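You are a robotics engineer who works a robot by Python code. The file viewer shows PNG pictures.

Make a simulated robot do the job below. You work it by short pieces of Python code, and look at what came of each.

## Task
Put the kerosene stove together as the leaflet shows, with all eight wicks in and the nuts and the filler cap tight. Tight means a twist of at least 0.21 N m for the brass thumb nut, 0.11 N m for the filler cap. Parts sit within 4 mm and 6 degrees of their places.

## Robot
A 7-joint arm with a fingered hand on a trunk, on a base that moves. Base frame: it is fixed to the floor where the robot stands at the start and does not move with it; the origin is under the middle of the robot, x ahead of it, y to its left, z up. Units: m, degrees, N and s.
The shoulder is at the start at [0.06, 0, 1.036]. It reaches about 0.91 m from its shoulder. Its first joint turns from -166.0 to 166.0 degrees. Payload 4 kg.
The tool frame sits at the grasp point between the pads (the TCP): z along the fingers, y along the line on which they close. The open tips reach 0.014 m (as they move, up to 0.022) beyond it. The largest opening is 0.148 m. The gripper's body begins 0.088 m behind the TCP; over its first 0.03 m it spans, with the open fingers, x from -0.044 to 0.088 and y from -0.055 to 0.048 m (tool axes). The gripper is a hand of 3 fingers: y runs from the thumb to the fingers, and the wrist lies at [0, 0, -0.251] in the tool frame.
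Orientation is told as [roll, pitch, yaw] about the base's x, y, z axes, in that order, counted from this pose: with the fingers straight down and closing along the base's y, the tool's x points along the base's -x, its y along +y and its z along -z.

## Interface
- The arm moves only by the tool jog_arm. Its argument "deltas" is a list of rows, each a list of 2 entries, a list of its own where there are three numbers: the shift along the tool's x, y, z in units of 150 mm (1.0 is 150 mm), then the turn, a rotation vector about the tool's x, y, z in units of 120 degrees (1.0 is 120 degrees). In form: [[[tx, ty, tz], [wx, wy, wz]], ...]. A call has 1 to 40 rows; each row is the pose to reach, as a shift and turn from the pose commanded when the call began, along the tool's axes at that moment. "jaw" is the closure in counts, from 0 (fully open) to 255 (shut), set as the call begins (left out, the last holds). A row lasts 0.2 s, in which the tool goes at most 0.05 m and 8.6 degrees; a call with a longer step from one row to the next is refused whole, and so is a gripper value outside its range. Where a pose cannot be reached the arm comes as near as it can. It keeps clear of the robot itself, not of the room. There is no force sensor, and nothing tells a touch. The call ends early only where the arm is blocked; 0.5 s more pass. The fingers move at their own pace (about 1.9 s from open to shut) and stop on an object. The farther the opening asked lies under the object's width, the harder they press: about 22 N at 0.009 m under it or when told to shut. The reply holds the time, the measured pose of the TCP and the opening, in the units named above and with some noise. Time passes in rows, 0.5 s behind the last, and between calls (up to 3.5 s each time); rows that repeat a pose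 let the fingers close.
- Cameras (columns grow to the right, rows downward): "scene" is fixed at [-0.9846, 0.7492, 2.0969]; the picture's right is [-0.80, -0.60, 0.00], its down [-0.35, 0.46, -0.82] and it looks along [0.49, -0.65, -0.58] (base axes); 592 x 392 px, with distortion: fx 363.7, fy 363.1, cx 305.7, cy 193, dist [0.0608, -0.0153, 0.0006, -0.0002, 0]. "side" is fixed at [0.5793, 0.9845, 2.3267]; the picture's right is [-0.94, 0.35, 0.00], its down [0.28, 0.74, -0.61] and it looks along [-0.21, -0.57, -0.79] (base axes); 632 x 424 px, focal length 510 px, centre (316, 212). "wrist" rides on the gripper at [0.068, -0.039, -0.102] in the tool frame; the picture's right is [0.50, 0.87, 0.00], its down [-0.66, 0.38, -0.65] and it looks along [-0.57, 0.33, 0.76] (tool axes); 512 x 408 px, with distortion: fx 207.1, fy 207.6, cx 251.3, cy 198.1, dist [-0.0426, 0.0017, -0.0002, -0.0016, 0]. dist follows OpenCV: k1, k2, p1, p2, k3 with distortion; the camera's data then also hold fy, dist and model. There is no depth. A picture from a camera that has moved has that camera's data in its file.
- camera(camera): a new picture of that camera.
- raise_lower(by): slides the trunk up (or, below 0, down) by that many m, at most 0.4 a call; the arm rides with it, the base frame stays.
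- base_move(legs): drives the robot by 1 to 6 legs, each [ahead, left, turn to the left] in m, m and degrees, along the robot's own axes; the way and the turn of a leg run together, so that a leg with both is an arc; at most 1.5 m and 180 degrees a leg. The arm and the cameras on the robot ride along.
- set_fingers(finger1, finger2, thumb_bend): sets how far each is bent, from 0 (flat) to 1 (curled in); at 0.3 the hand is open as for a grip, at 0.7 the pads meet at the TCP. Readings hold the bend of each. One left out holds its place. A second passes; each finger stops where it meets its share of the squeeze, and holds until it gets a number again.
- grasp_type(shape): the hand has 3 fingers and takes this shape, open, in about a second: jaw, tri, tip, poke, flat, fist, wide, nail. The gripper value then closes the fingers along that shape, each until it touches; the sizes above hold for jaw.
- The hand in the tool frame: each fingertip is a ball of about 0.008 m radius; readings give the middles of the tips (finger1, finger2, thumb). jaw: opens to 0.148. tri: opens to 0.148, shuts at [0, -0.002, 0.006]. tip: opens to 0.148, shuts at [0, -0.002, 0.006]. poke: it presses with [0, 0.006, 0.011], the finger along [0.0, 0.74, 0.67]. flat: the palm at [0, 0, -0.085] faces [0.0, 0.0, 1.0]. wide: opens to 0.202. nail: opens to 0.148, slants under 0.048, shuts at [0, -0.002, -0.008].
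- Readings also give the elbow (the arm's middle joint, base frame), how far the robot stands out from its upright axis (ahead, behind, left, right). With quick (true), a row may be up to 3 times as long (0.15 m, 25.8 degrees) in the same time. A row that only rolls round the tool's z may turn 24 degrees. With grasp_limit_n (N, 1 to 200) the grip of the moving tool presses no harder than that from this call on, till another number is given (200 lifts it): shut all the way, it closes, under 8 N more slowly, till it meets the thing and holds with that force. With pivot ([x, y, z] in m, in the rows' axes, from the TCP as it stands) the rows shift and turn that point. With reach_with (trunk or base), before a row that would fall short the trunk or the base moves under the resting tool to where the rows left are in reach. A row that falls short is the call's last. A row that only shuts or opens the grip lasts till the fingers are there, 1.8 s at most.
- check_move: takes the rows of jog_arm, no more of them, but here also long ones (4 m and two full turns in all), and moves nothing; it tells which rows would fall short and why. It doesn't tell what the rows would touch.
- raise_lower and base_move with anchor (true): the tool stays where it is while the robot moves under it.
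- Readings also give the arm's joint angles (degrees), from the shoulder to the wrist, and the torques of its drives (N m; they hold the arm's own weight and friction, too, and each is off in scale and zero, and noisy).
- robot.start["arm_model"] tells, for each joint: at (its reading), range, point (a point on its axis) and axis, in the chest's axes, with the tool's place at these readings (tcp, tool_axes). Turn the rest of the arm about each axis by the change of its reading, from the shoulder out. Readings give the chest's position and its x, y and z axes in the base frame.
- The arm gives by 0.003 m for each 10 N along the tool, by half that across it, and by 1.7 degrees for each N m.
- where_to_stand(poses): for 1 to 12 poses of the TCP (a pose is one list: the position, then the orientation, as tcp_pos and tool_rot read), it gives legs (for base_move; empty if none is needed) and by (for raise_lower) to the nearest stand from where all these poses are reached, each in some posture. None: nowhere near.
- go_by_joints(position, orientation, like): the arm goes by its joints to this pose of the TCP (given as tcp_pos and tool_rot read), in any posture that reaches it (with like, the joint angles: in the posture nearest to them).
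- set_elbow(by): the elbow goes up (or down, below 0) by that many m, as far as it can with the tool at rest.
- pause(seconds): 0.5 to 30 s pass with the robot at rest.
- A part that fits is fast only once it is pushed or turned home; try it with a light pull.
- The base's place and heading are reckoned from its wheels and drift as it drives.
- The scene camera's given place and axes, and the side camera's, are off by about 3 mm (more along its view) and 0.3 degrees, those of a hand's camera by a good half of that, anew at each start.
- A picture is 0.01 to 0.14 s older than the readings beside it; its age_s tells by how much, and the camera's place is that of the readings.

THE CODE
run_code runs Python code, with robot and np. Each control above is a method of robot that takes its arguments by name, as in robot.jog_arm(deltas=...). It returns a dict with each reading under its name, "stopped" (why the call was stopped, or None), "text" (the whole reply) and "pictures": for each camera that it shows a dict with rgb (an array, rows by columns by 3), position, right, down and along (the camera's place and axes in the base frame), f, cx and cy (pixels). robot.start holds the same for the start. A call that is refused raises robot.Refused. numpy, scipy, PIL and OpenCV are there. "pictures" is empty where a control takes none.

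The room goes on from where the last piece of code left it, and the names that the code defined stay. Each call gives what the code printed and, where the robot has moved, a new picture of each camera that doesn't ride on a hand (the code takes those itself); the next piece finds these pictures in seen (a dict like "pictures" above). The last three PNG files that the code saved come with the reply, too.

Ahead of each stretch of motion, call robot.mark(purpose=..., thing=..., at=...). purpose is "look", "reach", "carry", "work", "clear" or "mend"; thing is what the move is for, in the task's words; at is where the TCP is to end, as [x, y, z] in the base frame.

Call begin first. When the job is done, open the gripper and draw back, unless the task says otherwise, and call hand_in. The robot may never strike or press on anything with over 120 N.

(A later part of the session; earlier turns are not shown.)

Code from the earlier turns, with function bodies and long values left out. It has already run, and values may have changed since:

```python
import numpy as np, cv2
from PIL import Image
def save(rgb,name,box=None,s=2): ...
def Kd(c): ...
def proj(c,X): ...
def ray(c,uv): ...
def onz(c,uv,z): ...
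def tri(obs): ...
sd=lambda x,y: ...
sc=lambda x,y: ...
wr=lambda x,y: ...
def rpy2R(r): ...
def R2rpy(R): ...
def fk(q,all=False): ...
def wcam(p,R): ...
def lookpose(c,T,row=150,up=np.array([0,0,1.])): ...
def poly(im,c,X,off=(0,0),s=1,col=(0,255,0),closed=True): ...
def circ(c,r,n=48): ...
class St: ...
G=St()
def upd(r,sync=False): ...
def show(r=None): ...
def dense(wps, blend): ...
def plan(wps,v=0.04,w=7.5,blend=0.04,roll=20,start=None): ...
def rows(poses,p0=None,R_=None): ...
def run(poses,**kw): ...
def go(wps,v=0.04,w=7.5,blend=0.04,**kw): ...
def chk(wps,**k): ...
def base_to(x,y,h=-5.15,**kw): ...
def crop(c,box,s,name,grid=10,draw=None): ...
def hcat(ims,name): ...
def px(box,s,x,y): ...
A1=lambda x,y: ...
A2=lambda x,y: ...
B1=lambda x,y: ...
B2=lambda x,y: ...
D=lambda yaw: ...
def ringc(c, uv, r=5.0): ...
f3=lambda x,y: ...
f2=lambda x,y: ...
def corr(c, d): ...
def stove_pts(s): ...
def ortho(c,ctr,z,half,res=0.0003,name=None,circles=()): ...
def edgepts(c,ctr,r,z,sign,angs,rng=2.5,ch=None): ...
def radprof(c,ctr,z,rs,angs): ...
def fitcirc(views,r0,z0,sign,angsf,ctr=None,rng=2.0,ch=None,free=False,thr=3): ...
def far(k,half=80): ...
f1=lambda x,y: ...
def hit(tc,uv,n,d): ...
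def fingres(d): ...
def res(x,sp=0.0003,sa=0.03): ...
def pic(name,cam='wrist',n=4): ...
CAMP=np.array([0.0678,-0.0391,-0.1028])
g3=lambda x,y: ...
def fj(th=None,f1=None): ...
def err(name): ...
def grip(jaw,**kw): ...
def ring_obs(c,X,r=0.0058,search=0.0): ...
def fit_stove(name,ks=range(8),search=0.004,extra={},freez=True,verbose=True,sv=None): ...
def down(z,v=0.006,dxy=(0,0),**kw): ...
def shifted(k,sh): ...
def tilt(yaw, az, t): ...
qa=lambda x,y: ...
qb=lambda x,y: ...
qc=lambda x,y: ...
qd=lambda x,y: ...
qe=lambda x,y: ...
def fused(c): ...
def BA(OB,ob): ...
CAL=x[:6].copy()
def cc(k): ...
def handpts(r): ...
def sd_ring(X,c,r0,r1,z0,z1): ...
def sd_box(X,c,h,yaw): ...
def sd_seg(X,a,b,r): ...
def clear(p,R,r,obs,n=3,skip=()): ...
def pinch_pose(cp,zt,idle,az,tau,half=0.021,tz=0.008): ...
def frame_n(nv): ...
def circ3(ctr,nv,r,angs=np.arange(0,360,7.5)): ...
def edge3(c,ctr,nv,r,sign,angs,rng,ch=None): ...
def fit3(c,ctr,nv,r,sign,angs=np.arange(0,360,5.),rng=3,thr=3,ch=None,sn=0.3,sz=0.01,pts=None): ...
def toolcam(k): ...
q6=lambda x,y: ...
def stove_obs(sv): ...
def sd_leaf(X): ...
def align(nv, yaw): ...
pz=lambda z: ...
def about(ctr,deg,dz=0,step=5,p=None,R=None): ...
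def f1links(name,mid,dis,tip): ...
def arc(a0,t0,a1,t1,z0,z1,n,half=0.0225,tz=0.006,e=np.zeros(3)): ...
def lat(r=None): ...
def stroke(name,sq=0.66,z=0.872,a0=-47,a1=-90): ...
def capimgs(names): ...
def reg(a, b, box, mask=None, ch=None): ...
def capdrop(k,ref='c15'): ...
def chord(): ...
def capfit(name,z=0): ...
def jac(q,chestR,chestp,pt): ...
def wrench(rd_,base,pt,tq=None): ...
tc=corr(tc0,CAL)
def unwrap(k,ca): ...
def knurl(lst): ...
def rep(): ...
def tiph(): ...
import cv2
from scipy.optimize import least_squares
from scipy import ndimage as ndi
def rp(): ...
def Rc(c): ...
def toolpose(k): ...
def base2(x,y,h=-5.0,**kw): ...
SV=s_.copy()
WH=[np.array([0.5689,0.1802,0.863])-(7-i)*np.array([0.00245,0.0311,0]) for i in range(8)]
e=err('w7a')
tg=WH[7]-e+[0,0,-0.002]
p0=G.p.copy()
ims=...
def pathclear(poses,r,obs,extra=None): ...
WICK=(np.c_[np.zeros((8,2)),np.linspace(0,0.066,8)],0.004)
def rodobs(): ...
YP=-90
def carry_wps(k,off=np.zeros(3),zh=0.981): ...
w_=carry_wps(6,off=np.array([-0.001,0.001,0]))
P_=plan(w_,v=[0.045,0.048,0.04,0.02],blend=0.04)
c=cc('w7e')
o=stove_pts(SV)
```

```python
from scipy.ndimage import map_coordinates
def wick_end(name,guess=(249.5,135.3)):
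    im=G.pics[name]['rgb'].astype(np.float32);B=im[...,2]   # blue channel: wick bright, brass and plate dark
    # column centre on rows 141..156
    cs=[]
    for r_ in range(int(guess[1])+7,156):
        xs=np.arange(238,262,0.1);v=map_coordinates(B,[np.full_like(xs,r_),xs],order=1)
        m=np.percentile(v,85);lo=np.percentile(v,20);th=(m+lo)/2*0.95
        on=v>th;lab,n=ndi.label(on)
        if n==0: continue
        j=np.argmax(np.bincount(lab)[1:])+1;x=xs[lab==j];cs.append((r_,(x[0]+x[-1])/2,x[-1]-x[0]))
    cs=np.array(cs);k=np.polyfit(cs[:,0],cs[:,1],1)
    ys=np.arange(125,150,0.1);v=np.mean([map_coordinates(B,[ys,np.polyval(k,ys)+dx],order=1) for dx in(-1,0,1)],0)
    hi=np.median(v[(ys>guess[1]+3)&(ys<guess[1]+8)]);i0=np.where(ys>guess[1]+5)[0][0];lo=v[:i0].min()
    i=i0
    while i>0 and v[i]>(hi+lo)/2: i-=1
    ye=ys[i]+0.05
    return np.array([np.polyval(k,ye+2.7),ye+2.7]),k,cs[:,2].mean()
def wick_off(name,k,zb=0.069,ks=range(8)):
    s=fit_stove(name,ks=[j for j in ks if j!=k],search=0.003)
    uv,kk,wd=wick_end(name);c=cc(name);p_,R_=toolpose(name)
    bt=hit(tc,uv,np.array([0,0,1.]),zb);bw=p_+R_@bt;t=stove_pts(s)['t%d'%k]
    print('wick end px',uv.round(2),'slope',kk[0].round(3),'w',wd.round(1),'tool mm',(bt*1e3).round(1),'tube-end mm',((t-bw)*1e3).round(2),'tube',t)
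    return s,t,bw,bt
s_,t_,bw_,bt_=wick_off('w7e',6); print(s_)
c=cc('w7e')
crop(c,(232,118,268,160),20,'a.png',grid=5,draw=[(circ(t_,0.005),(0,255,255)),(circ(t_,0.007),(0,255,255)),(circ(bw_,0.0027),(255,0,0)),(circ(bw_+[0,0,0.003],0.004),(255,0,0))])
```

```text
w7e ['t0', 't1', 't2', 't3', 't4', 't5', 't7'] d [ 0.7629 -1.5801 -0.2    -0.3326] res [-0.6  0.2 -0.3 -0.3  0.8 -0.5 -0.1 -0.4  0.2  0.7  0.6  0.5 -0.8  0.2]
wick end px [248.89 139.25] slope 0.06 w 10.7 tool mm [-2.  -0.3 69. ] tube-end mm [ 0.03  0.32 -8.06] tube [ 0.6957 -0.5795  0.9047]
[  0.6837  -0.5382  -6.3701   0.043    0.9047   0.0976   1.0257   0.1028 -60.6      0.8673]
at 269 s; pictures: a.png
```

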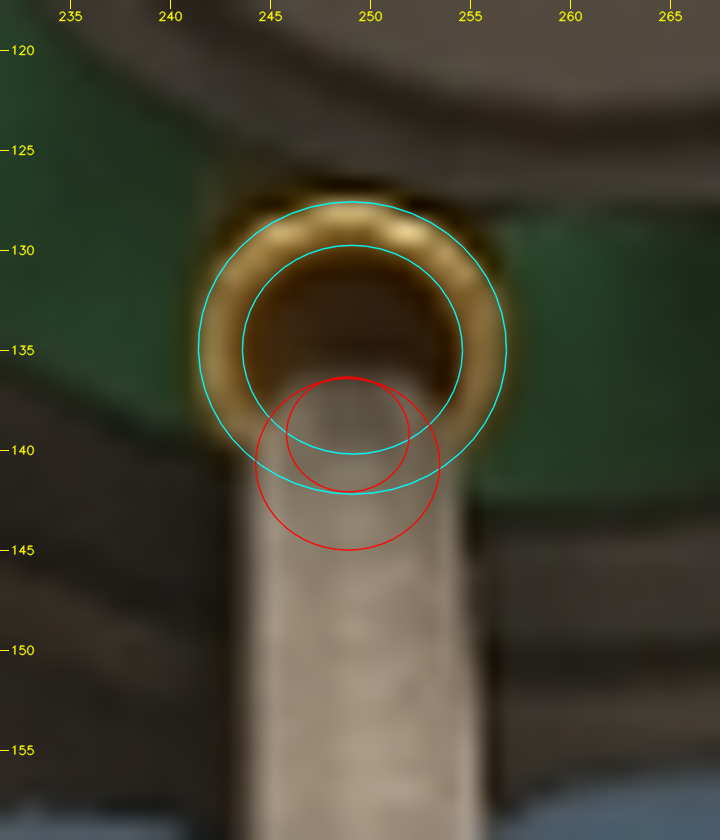

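```python
SV=s_.copy()
tq0=np.array(G.last['joint torques'])
down(G.p[2]-0.020,v=0.005,dxy=(0,0.0003))
pic('w7f'); c=cc('w7f')
print(wrench(G.last,tq0,G.p).round(2))
crop(c,(215,115,285,205),10,'a.png',grid=5,draw=[(circ(t_,0.007),(0,255,255))])
```

```text
cmd [ 0.6941 -0.5765  0.961 ] read-cmd mm [ 1.3 -2.1  1.2] rot [0.3, 0.0, -89.9] w 0.0058 tq [-0.48, -11.75, -3.91, -3.21, 0.04, -0.03, -0.06]
w7f cam-tcp [ 0.6958 -0.5787  0.9616] [  0.14   0.09 -89.88] minus cmd mm [ 1.7 -2.1  0.6] read-cmd [ 1.3 -2.1  1.2]
[-0.4  -0.18  0.85 -0.01 -0.    0.01]
at 271 s; pictures: scene, side, a.png
```

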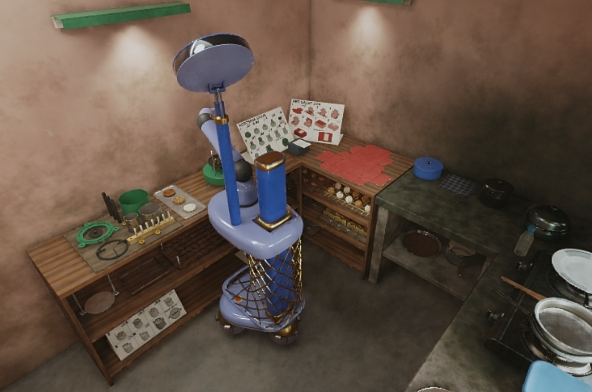

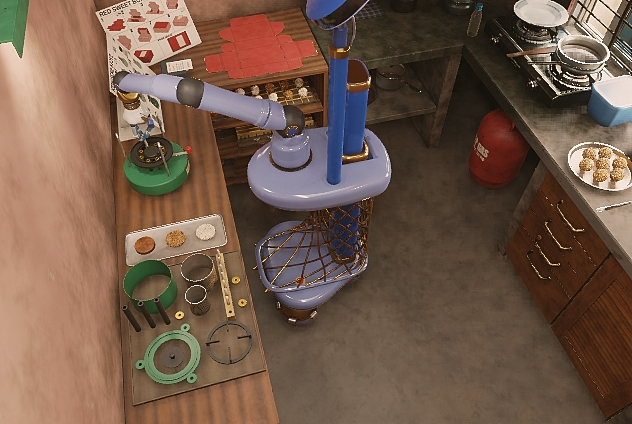

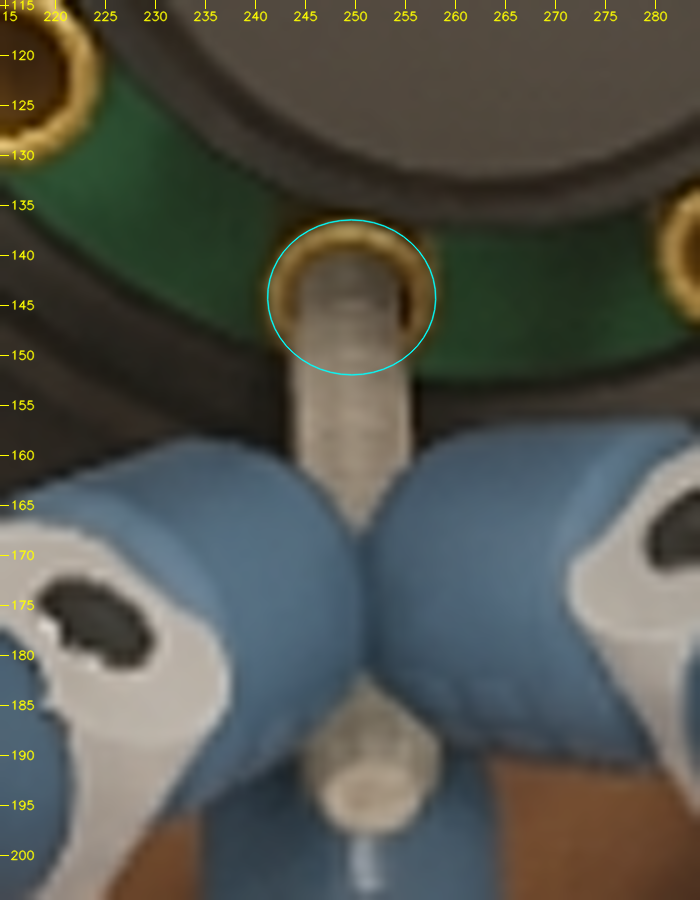

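```python
tq0=np.array(G.last['joint torques'])
down(0.930,v=0.008)
pic('w7g'); c=cc('w7g')
print(wrench(G.last,tq0,G.p).round(2))
a=crop(c,(215,135,285,215),10,None,grid=5,draw=[(circ(t_,0.007),(0,255,255))])
Image.fromarray(a).save('a.png'); save(c['rgb'],'b.png',s=2)
```

```text
cmd [ 0.6941 -0.5765  0.93  ] read-cmd mm [ 2.2 -1.5  0.9] rot [0.3, 0.1, -89.9] w 0.0058 tq [-0.59, -11.4, -3.84, -3.35, 0.25, -0.39, -0.09]
w7g cam-tcp [ 0.6943 -0.5769  0.9314] [  0.19   0.27 -89.94] minus cmd mm [ 0.3 -0.3  1.4] read-cmd [ 2.2 -1.5  0.9]
[ 1.41 -0.75 -1.35  0.   -0.    0.03]
at 272 s; pictures: scene, side, a.png, b.png
```

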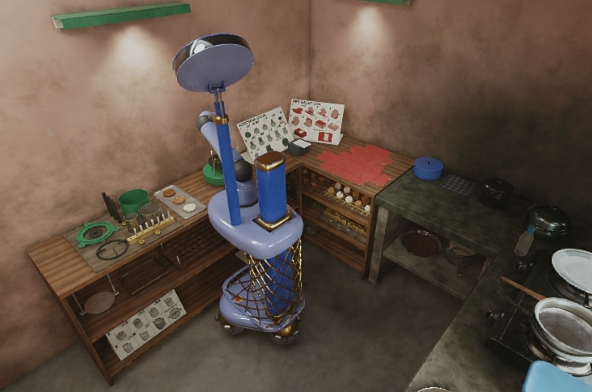

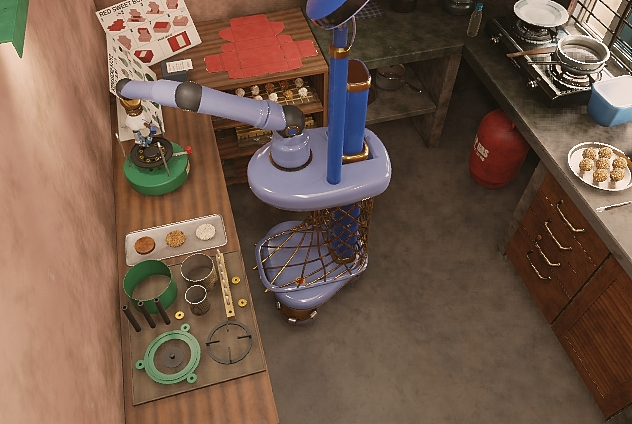

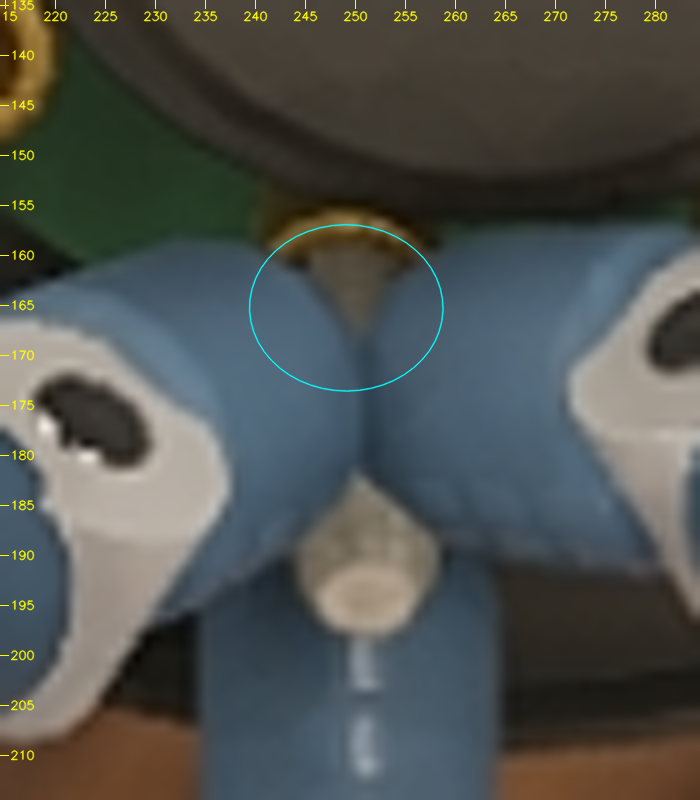

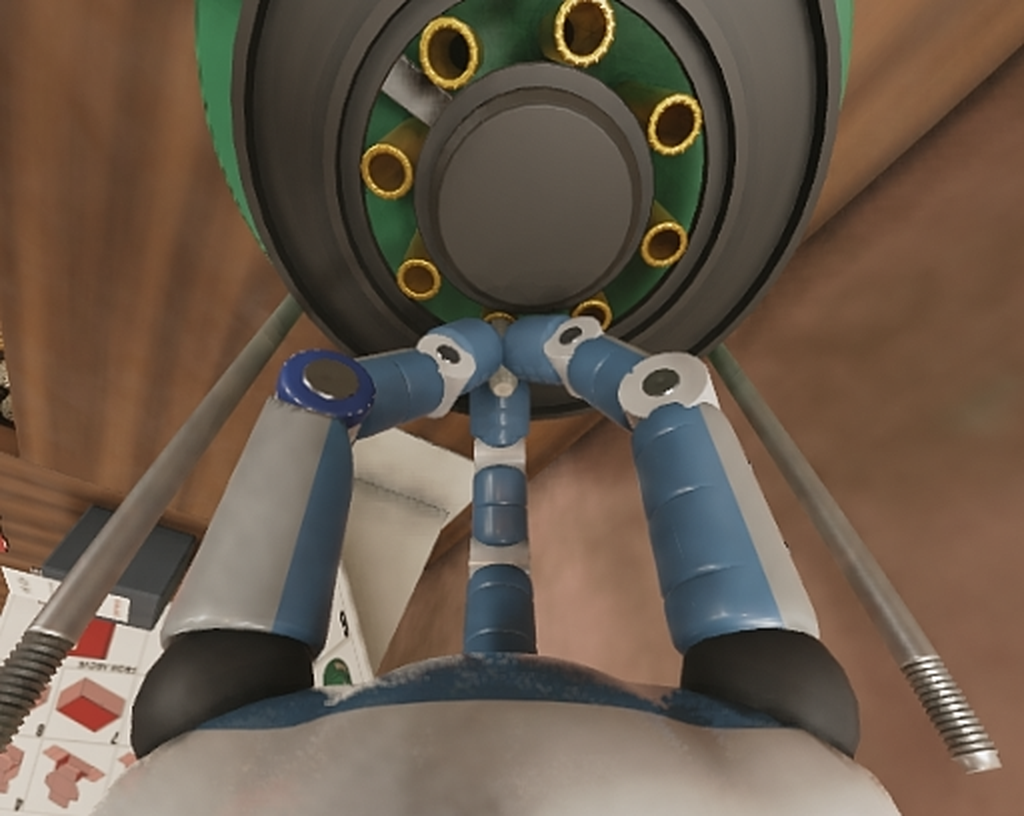

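```python
robot.mark(purpose='clear',thing='wick 1',at=list(G.p))
grip(222)
pic('w7h'); c=cc('w7h')
a=crop(c,(215,135,285,215),10,None,grid=5,draw=[(circ(t_,0.007),(0,255,255))]+[((t_+[0,0,h])[None],(255,0,0)) for h in (0,0.01,0.02,0.03)])
Image.fromarray(a).save('a.png')
```

```text
w 0.0191 [0.65, 0.65, 0.65] [[0.0145, 0.0076, 0.0063], [-0.0161, 0.0091, 0.0057], [0.0003, -0.0173, 0.0059]]
w7h cam-tcp [ 0.6949 -0.5773  0.931 ] [  0.21   0.22 -89.93] minus cmd mm [ 0.8 -0.7  1. ] read-cmd [ 2.9 -0.7 -0.5]
at 273 s; pictures: scene, side, a.png
```

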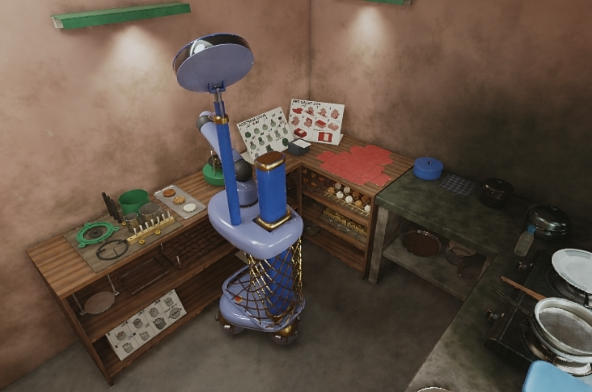

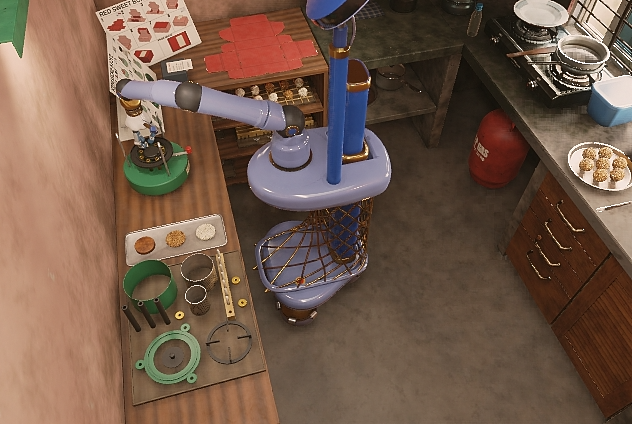

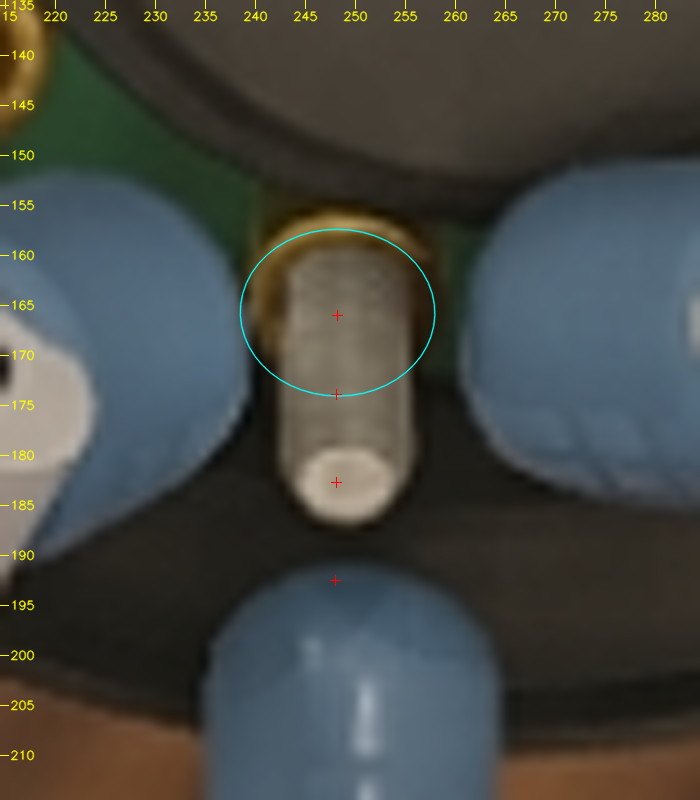

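```python
for k in ['leaf1','s1','s2','sx']:
    c=G.pics[k];print(k,c['rgb'].shape,c['position'])
save(G.pics['leaf1']['rgb'],'a.png',s=2)
save(G.pics['s1']['rgb'],'b.png',s=2)
```

```text
leaf1 (408, 512, 3) [ 0.4696 -0.9794  1.0532]
s1 (408, 512, 3) [ 0.266  -0.7476  1.2766]
s2 (408, 512, 3) [ 0.6298 -0.7287  1.1779]
sx (424, 632, 3) [0.5793 0.9845 2.3267]
at 273 s; pictures: a.png, b.png
```

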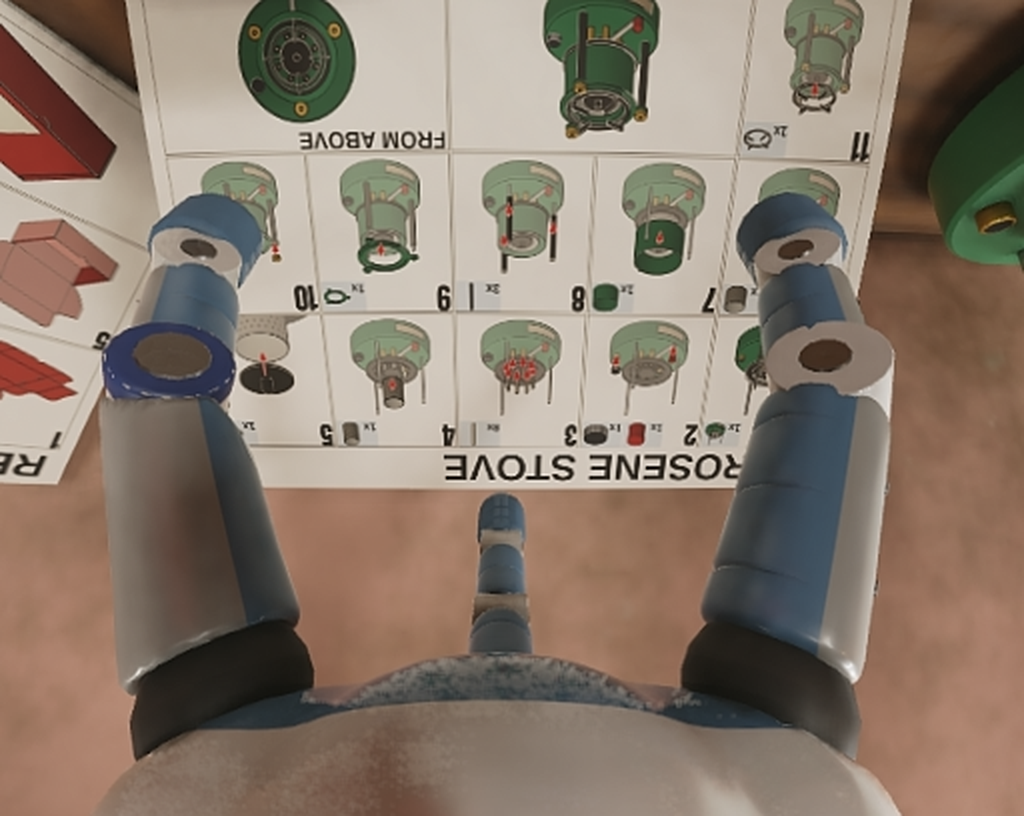

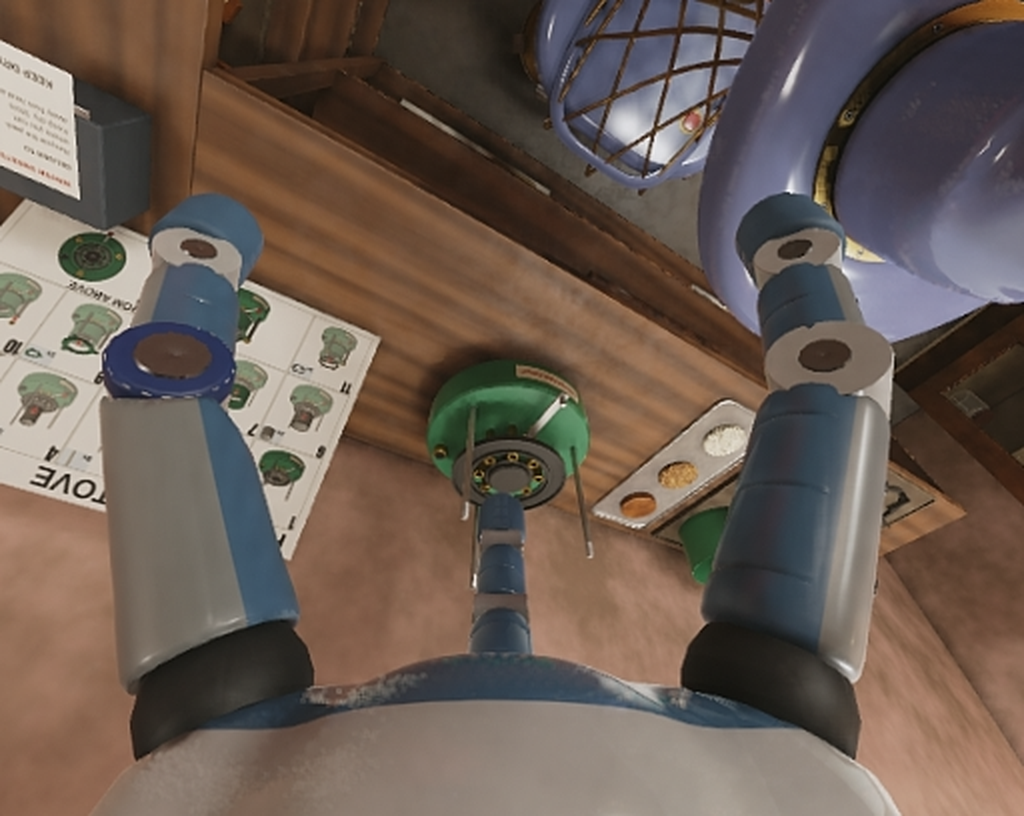

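```python
im=G.pics['leaf1']['rgb']
a=im[150:228,105:300][::-1,::-1]
Image.fromarray(cv2.resize(np.ascontiguousarray(a),None,fx=9,fy=9,interpolation=cv2.INTER_LANCZOS4)).save('a.png')
a=im[0:160,100:380][::-1,::-1]
Image.fromarray(cv2.resize(np.ascontiguousarray(a),None,fx=6,fy=6,interpolation=cv2.INTER_LANCZOS4)).save('b.png')
```

```text
at 273 s; pictures: a.png, b.png
```

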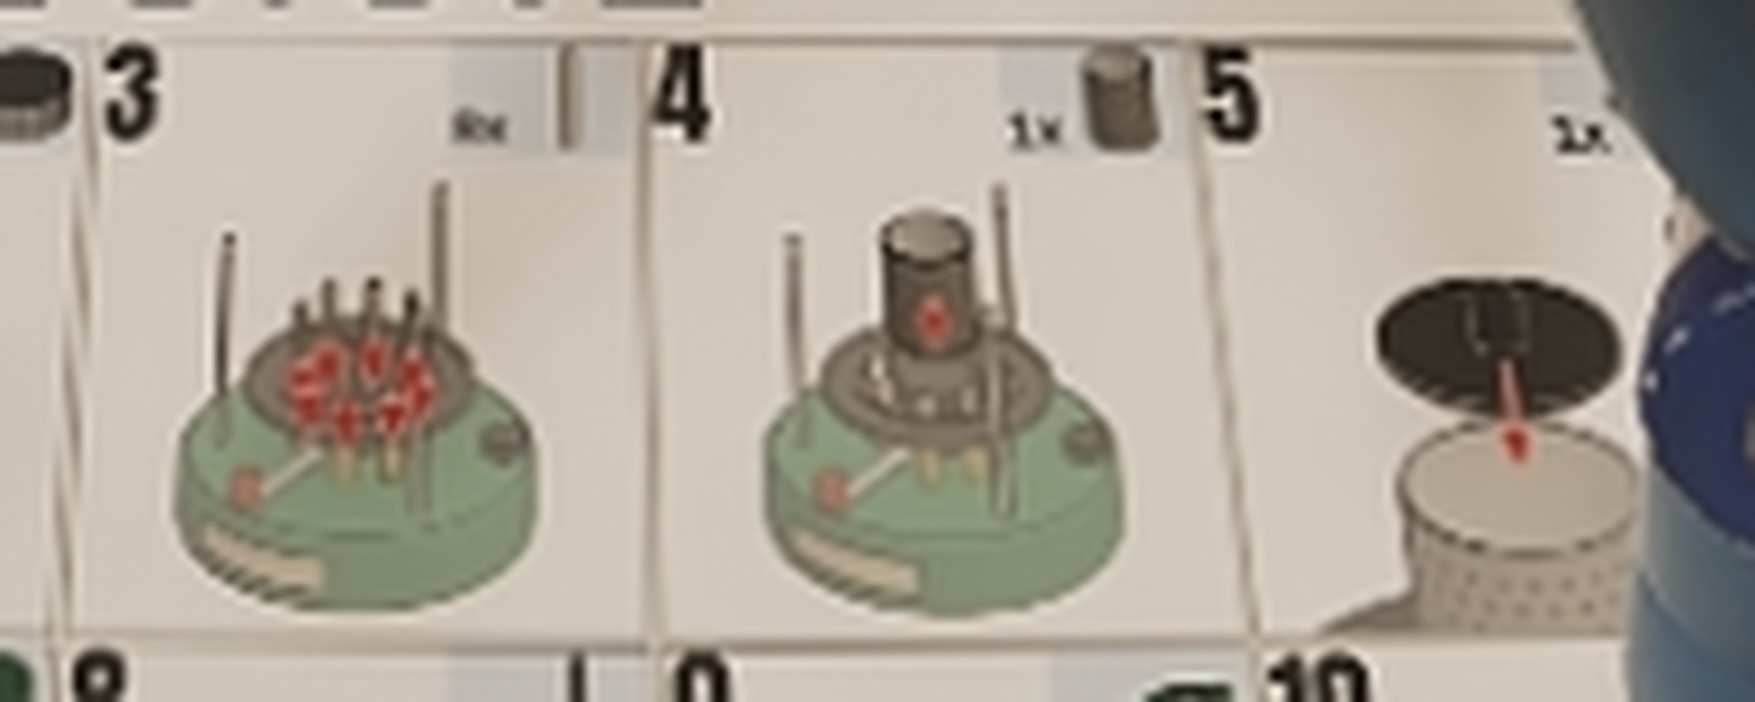

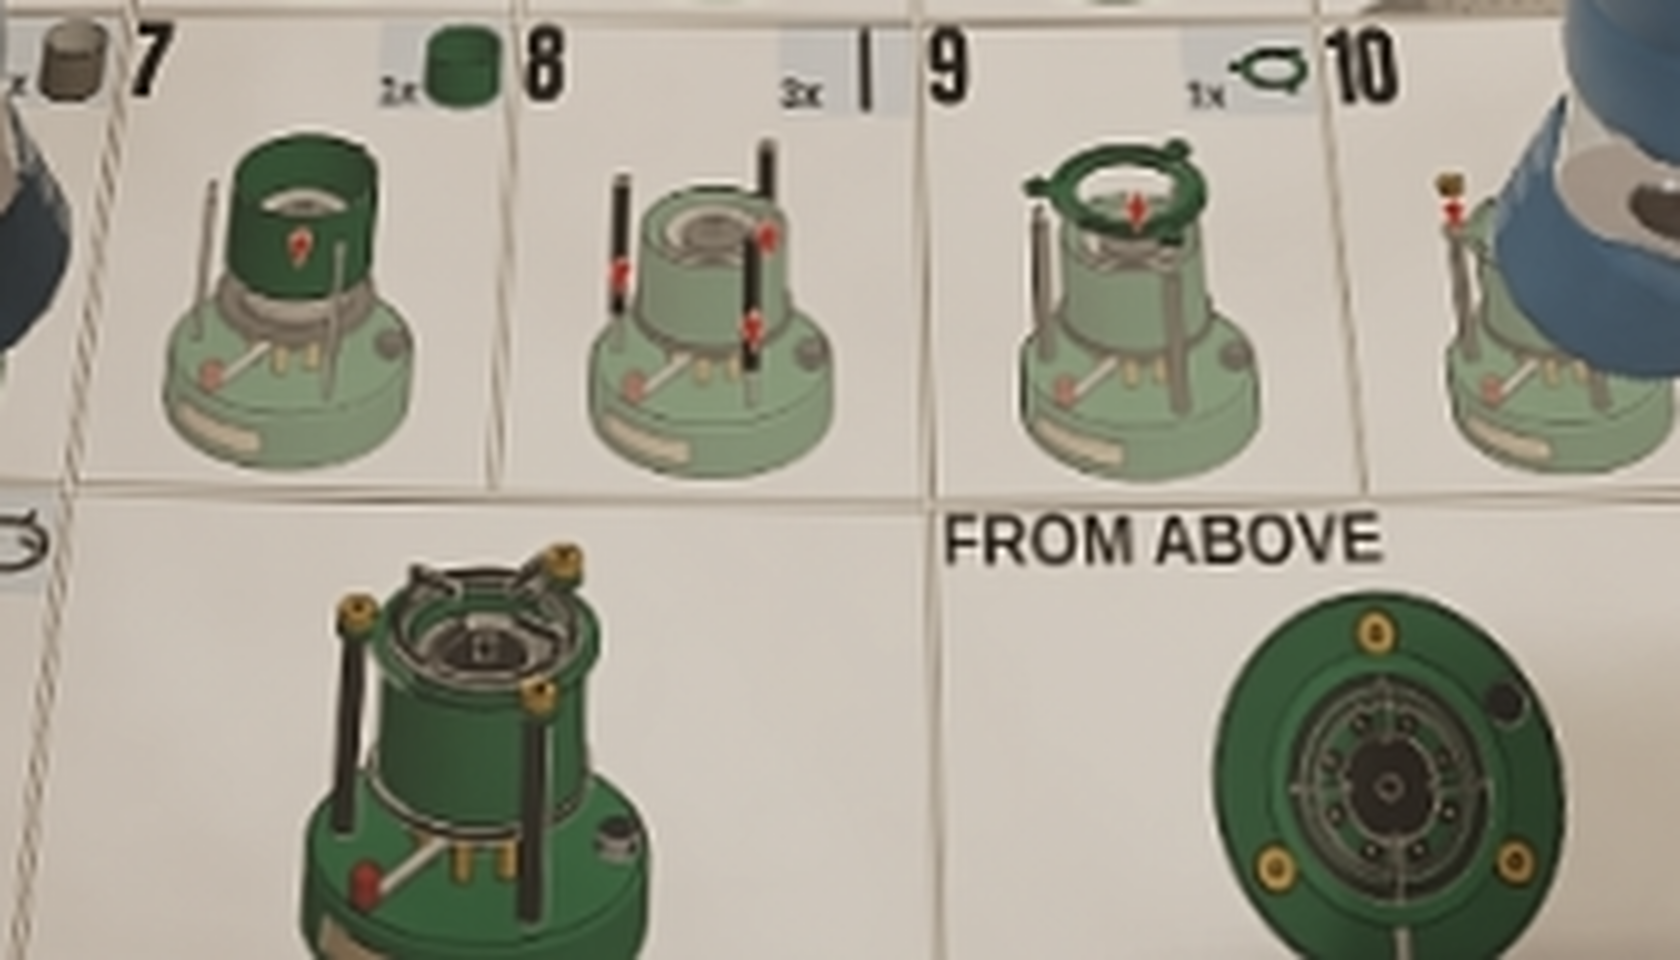

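```python
EW=np.array([0.0018,-0.0022,0.0])   # actual - commanded at the rack
def fetch_wps(i,yw,zg=0.8605,ew=None,Rg=None):
    g=np.r_[WH[i][:2],zg]-(EW if ew is None else ew);Rg=D(yw) if Rg is None else Rg
    up=np.r_[G.p[:2],1.065]
    return [(up,G.R),(np.array([0.655,-0.36,1.065]),G.R),(g+[0.0,-0.02,0.10],Rg),(g+[0,0,0.04],Rg),(g,Rg)]
robot.mark(purpose='reach',thing='wick 2',at=list(WH[6]))
w_=fetch_wps(6,-65)
P_=plan(w_,v=[0.035,0.048,0.048,0.03,0.012],blend=0.035)
print(len(P_),pathclear(P_,0.018,rodobs()))
run(P_); pic('w6b'); c=cc('w6b'); print(err('w6b'))
crop(c,(200,110,300,220),8,'a.png',draw=[(WH[6][None],(255,0,0)),((WH[6]*[1,1,0]+[0,0,0.816])[None],(0,0,255)),(np.array([toolpose('w6b')[0]]),(0,255,0))])
save(c['rgb'],'b.png',s=2)
```

```text
26 (22.6, 'rodL', 'th-d', array([ 0.671, -0.447,  1.065]))
w6b cam-tcp [0.5677 0.1496 0.8596] [  0.19  -0.05 -65.04] minus cmd mm [ 3.  -1.7 -0.9] read-cmd [ 3.2 -1.2 -1.6]
[ 0.0031 -0.0015 -0.0013]
at 279 s; pictures: scene, side, a.png, b.png
```

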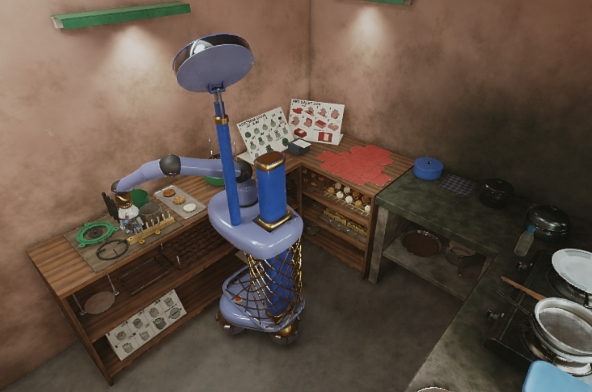

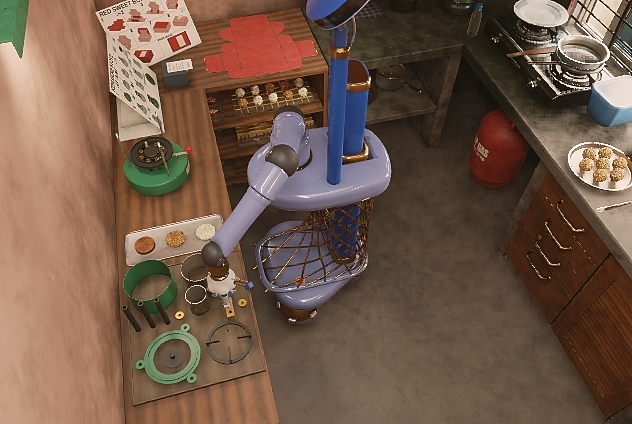

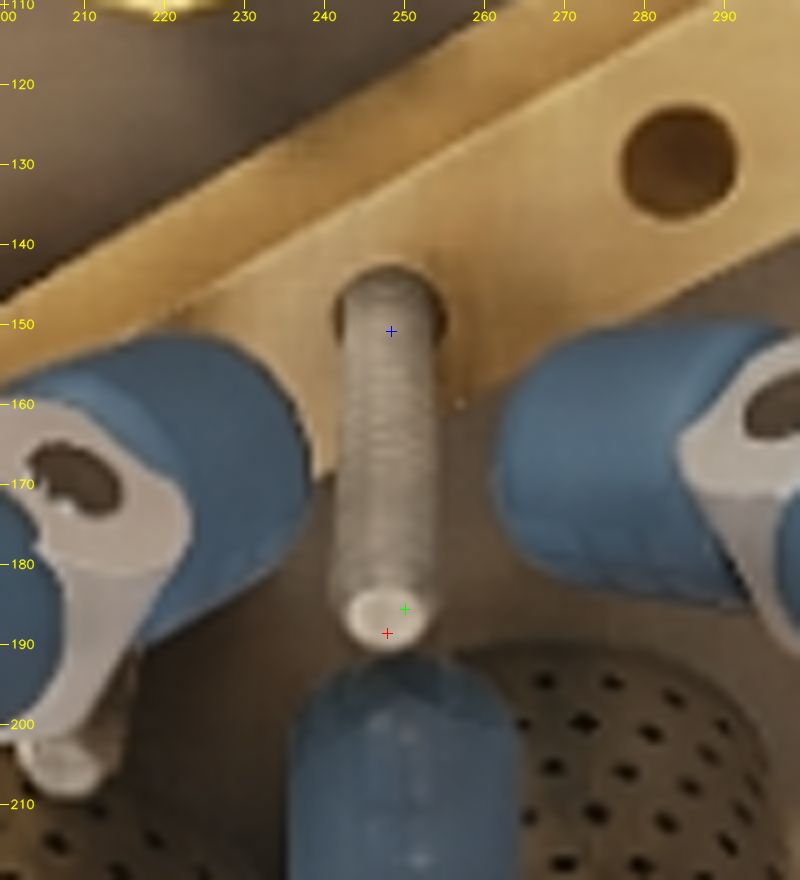

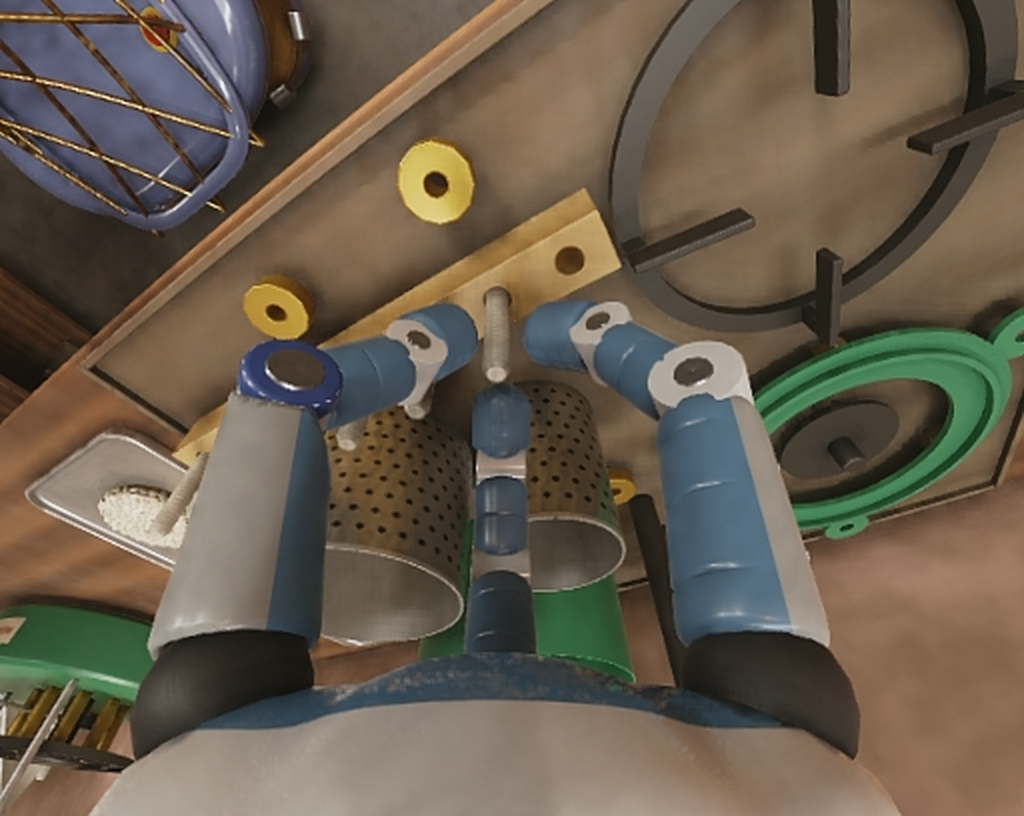

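```python
def take(uvtop,name,ztop=None):
    p_,R_=toolpose(name);zt=(p_[2]-0.863) if ztop is None else ztop
    d=hit(tc,uvtop,np.array([0,0,1.]),zt);d[2]=0;d=d-np.array([-0.0007,0.0004,0])
    print('shift mm',(G.R@d*1e3).round(1))
    q=G.p+G.R@d
    run([(q,G.R),(q,G.R)],jaw=255);print(G.last['width'],G.last['fingertips'])
def carry(k,off=np.array([-0.0013,0.0013,0])):
    robot.mark(purpose='carry',thing='wick',at=list(stove_pts(SV)['t%d'%k]+[0,0,0.025]))
    p0=G.p.copy();R0=G.R.copy();y0=R2rpy(R0)[2]
    t=stove_pts(SV)['t%d'%k]+off
    via=np.array([0.705,-0.44,1.06]) if k not in (3,4) else np.array([0.588,-0.46,1.06])
    w_=[(p0+[0,0,0.035],R0),(np.r_[p0[:2],0.975],R0),(np.array([p0[0]+0.02,p0[1]-0.12,1.03]),D(0.7*y0+0.3*YP)),(via,D(YP)),(np.array([t[0],t[1],1.045]),D(YP)),(np.array([t[0],t[1],0.981]),D(YP))]
    P_=plan(w_,v=[0.014,0.035,0.048,0.048,0.04,0.022],blend=0.035)
    cl=pathclear(P_,0.011,rodobs(),WICK);print(len(P_),cl)
    assert cl[0]>3
    run(P_)
def hovercheck(name,k,ks=range(8)):
    pic(name);s,t,bw,bt=wick_off(name,k,ks=ks);c=cc(name)
    a=crop(c,(232,118,268,160),16,None,grid=5,draw=[(circ(t,0.005),(0,255,255)),(circ(t,0.007),(0,255,255)),(circ(bw,0.0027),(255,0,0))])
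    b=crop(c,(150,20,350,220),3.36,None,grid=20)
    hcat([a,b],'a.png');return s,t,bw,bt
take((247.7,186.8),'w6b')
carry(7)
s_,t_,bw_,bt_=hovercheck('w6e',7,ks=[0,1,2,3,4,5])
```

```text
shift mm [-3.2  0.4  0. ]
0.0001 [[0.0088, 0.0052, 0.0073], [-0.0094, 0.0067, 0.0071], [0.0002, -0.0097, 0.0074]]
25 (33.2, 'rodB', 'f1-p', array([ 0.72 , -0.558,  0.981]))
w6e cam-tcp [ 0.721  -0.5593  0.9812] [  0.46   0.04 -89.97] minus cmd mm [ 0.9 -1.7  0.2] read-cmd [ 0.7 -2.2 -0.2]
w6e ['t0', 't1', 't2', 't3', 't4', 't5'] d [-0.6709  0.3974 -0.1079  0.3492] res [-0.8  0.3 -0.1  0.1 -0.1 -0.5  0.1 -0.2  0.1  0.2  0.7  0.2]
wick end px [248.23 136.45] slope 0.074 w 11.0 tool mm [-0.1 -2.1 69. ] tube-end mm [ 1.33  0.95 -6.89] tube [ 0.7207 -0.5586  0.9051]
at 285 s; pictures: scene, side, a.png
```

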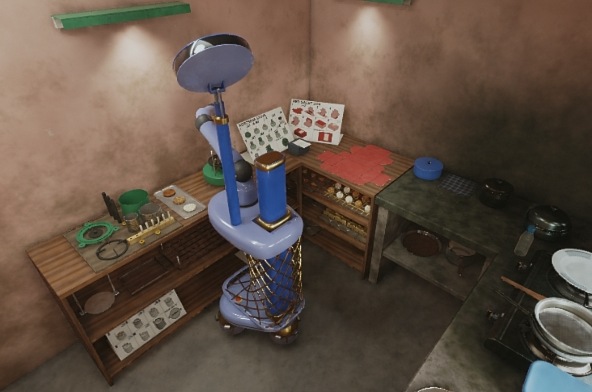

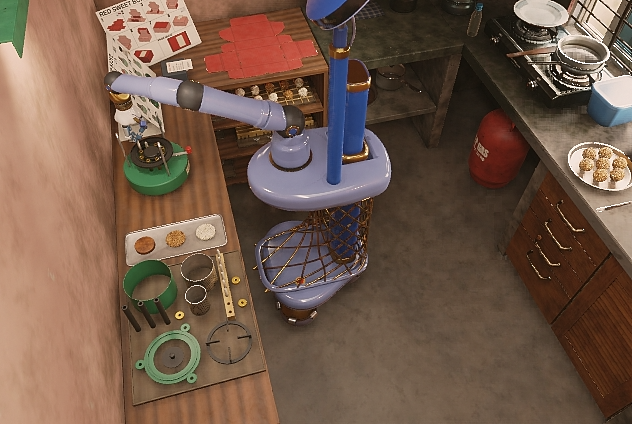

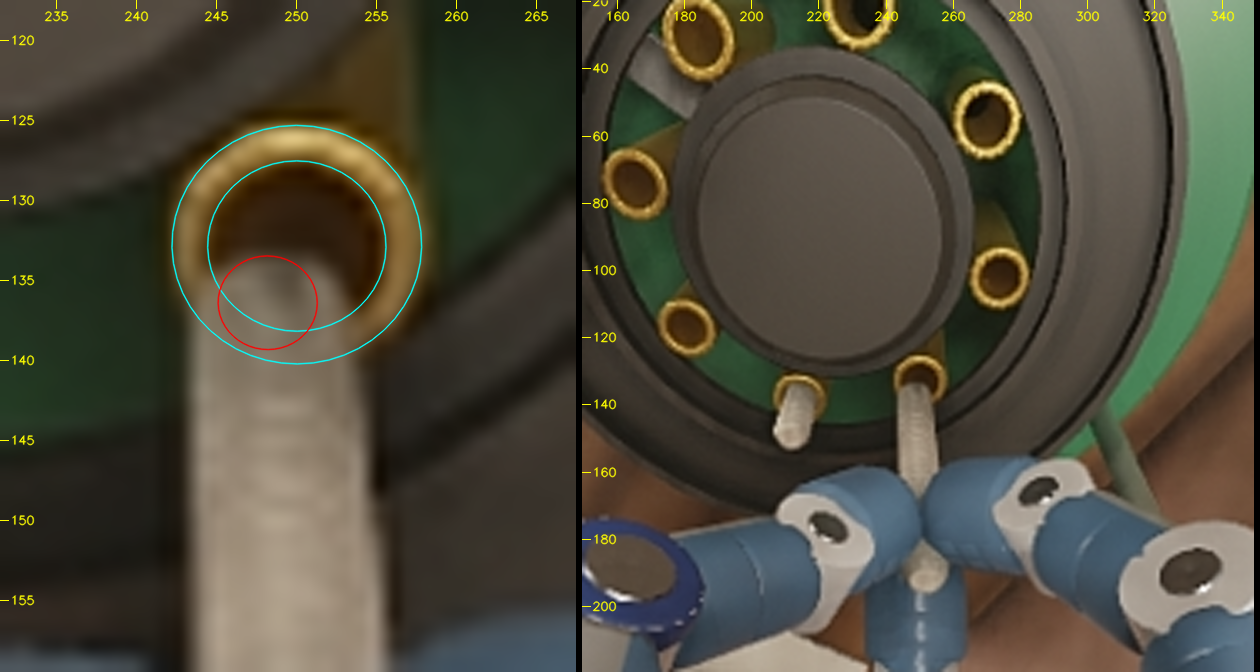

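```python
def insert(name,t,bw):
    p_,R_=toolpose(name);d1=(t-bw)*[1,1,0];d2=(t-p_)*[1,1,0];p0=G.p.copy();dz=p_[2]-p0[2]
    zt=t[2]-0.9050
    w_=[(p0+d1+[0,0,-0.003],G.R),(p0+d1+[0,0,-0.018],G.R),(np.r_[(p0+d2)[:2],0.9300],G.R)]
    run(plan(w_,v=[0.003,0.005,0.009],blend=0.002))
    n2=name[:-1]+'g';pic(n2);c=cc(n2)
    return crop(c,(225,140,275,205),10,'a.png',grid=5,draw=[(circ(t,0.007),(0,255,255))])
def wick_topface(name):
    im=G.pics[name]['rgb'].astype(np.float32);W=im[178:204,240:261];Y=W[...,0]
    th=0.5*(Y.max()+np.percentile(Y,80));m=Y>th;lab,n=ndi.label(m);j=np.argmax(np.bincount(lab.ravel())[1:])+1
    yy,xx=np.nonzero(lab==j);return np.array([xx.mean()+240,yy.mean()+178])
a=insert('w6e',t_,bw_)
print(wick_topface('w6e'),wick_topface('w6g'),wick_topface('w7e'),wick_topface('w7g'),wick_topface('w6b'))
```

```text
w6g cam-tcp [ 0.7206 -0.5585  0.9308] [  0.38   0.02 -90.04] minus cmd mm [ 0.7 -1.9  0.8] read-cmd [ 0.8 -0.5 -0.1]
[252.0189 191.7925] [252.1176 191.902 ] [251.3  193.48] [251.5192 193.9423] [247.7843 186.4118]
at 287 s; pictures: scene, side, a.png
```

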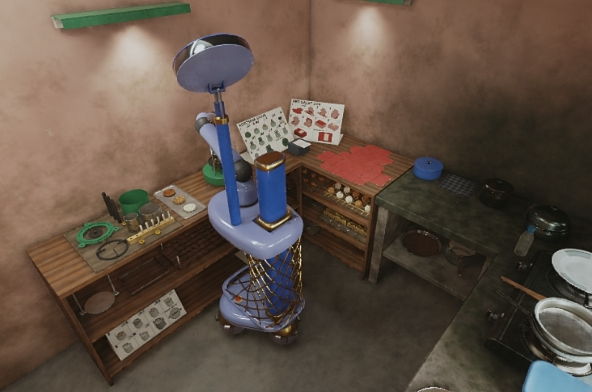

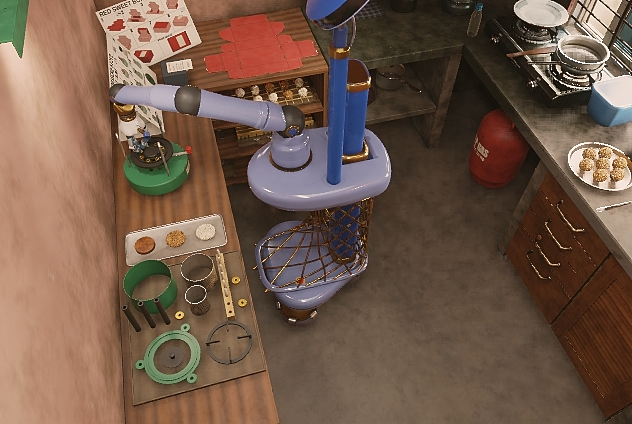

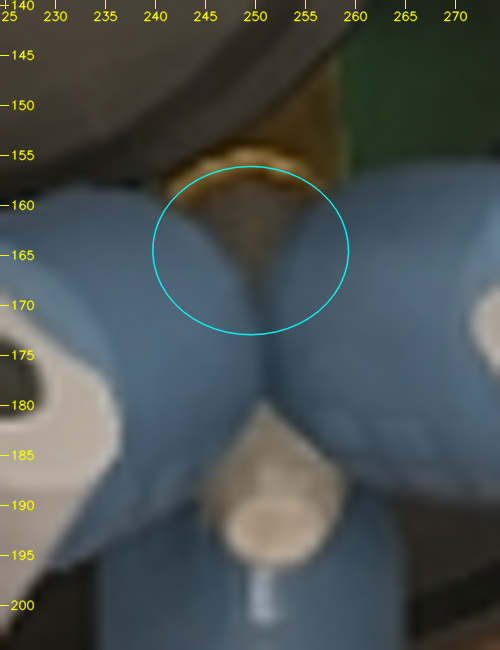

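```python
for n_,ks in (('w7f',[0,1,2,3,4,5,7]),('w7g',[0,1,2,3,4,5]),('w6g',[0,1,2,3,4,5])):
    fit_stove(n_,ks=ks,search=0.003)
names=['w7e','w7f','w7g','w6e','w6g']
def jf(x,free_cal=False):
    s=SV.copy();s[:5]=x[:5];o=stove_pts(s);r=[]
    for i,n_ in enumerate(names):
        c=corr(fused(G.pics[n_]),x[5:11]);c=dict(c);c['position']=c['position']+x[11+3*i:14+3*i]
        for j,uv in G.pics[n_]['obs'].items(): r+=list((proj(c,o[j])[0]-uv)/0.1)
    r+=list(x[11:]/0.0005)+list((x[5:8]-CAL[:3])/0.0015)+list((x[8:11]-CAL[3:])/0.003)
    return np.array(r)
x0=np.r_[SV[:5],CAL,np.zeros(3*len(names))]
sol=least_squares(jf,x0,x_scale=np.r_[1e-3,1e-3,.5,1e-3,1e-3,[1e-3]*(6+3*len(names))],loss='soft_l1')
print(sol.x[:5],sol.x[5:11],(sol.x[11:].reshape(-1,3)*1e3).round(1),np.std(sol.fun))
print(CAMP, tc['position'])
```

```text
w7f ['t0', 't1', 't2', 't3', 't4', 't5', 't7'] d [-0.0608 -0.0903  0.008   0.4458] res [-1.   0.3 -0.7 -0.4  0.6 -0.6  0.1 -0.4  0.5  0.5  0.7  0.8 -0.8  0.2]
w7g ['t0', 't1', 't2', 't3', 't4', 't5'] d [-0.2293  0.6963 -0.0551 -0.1549] res [-2.1  0.6 -1.5 -0.   0.6 -3.8  0.2 -0.4  0.2  0.4  0.9  1.5]
w6g ['t0', 't1', 't2', 't3', 't4', 't5'] d [-1.1264  1.0313 -0.0978  0.0294] res [-1.3  1.3 -0.3 -0.3  0.2 -0.8  0.2 -0.1  0.  -0.1  1.   0.6]
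[ 0.6833 -0.5379 -6.3611  0.043   0.9048] [ 0.0005 -0.0006  0.0005 -0.0024  0.0001 -0.0014] [[-0.3  0.4  0.2]
 [-0.3  0.5 -0.3]
 [-0.2 -0.4  0.3]
 [ 0.3  0.  -0.3]
 [ 0.7 -0.7  0. ]] 1.1324276003591602
[ 0.0678 -0.0391 -0.1028] [ 0.0681 -0.0388 -0.1021]
at 287 s; pictures: none, as the robot has not moved
```

```python
SV[:5]=sol.x[:5]
EW=np.array([0.0030,-0.0020,-0.0005])
def release_fetch(i,yw,n,zg=0.8600,Rg=None,ew=None,stop=0.0):
    robot.mark(purpose='reach',thing='wick %d'%n,at=list(WH[i]))
    w_=fetch_wps(i,yw,zg=zg,Rg=Rg,ew=ew)
    if stop: w_[-1]=(w_[-1][0]+[0,0,stop],w_[-1][1])
    P_=plan(w_,v=[0.035,0.048,0.048,0.03,0.012],blend=0.035)
    cl=pathclear(P_,0.018,rodobs());print(len(P_),cl);assert cl[0]>2.5
    run([(G.p.copy(),G.R.copy())]+P_,jaw=222)
    nm='w%db'%i;pic(nm);c=cc(nm);print(err(nm),wick_topface(nm))
    a=crop(c,(200,110,300,220),7,None,draw=[(WH[i][None],(255,0,0)),((WH[i]*[1,1,0]+[0,0,0.816])[None],(0,0,255)),(np.array([toolpose(nm)[0]]),(0,255,0))])
    b=crop(c,(0,0,512,408),1.887,None,grid=0);hcat([a,b],'a.png')
release_fetch(5,-65,3)
```

```text
25 (13.4, 'rodB', 'body', array([ 0.72 , -0.557,  0.939]))
w5b cam-tcp [0.5623 0.1175 0.8604] [  0.15  -0.17 -65.05] minus cmd mm [ 1.3 -2.5 -0.1] read-cmd [ 1.3 -2.6  0.6]
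[ 0.0013 -0.0026  0.0003] [251.     188.7059]
at 293 s; pictures: scene, side, a.png
```

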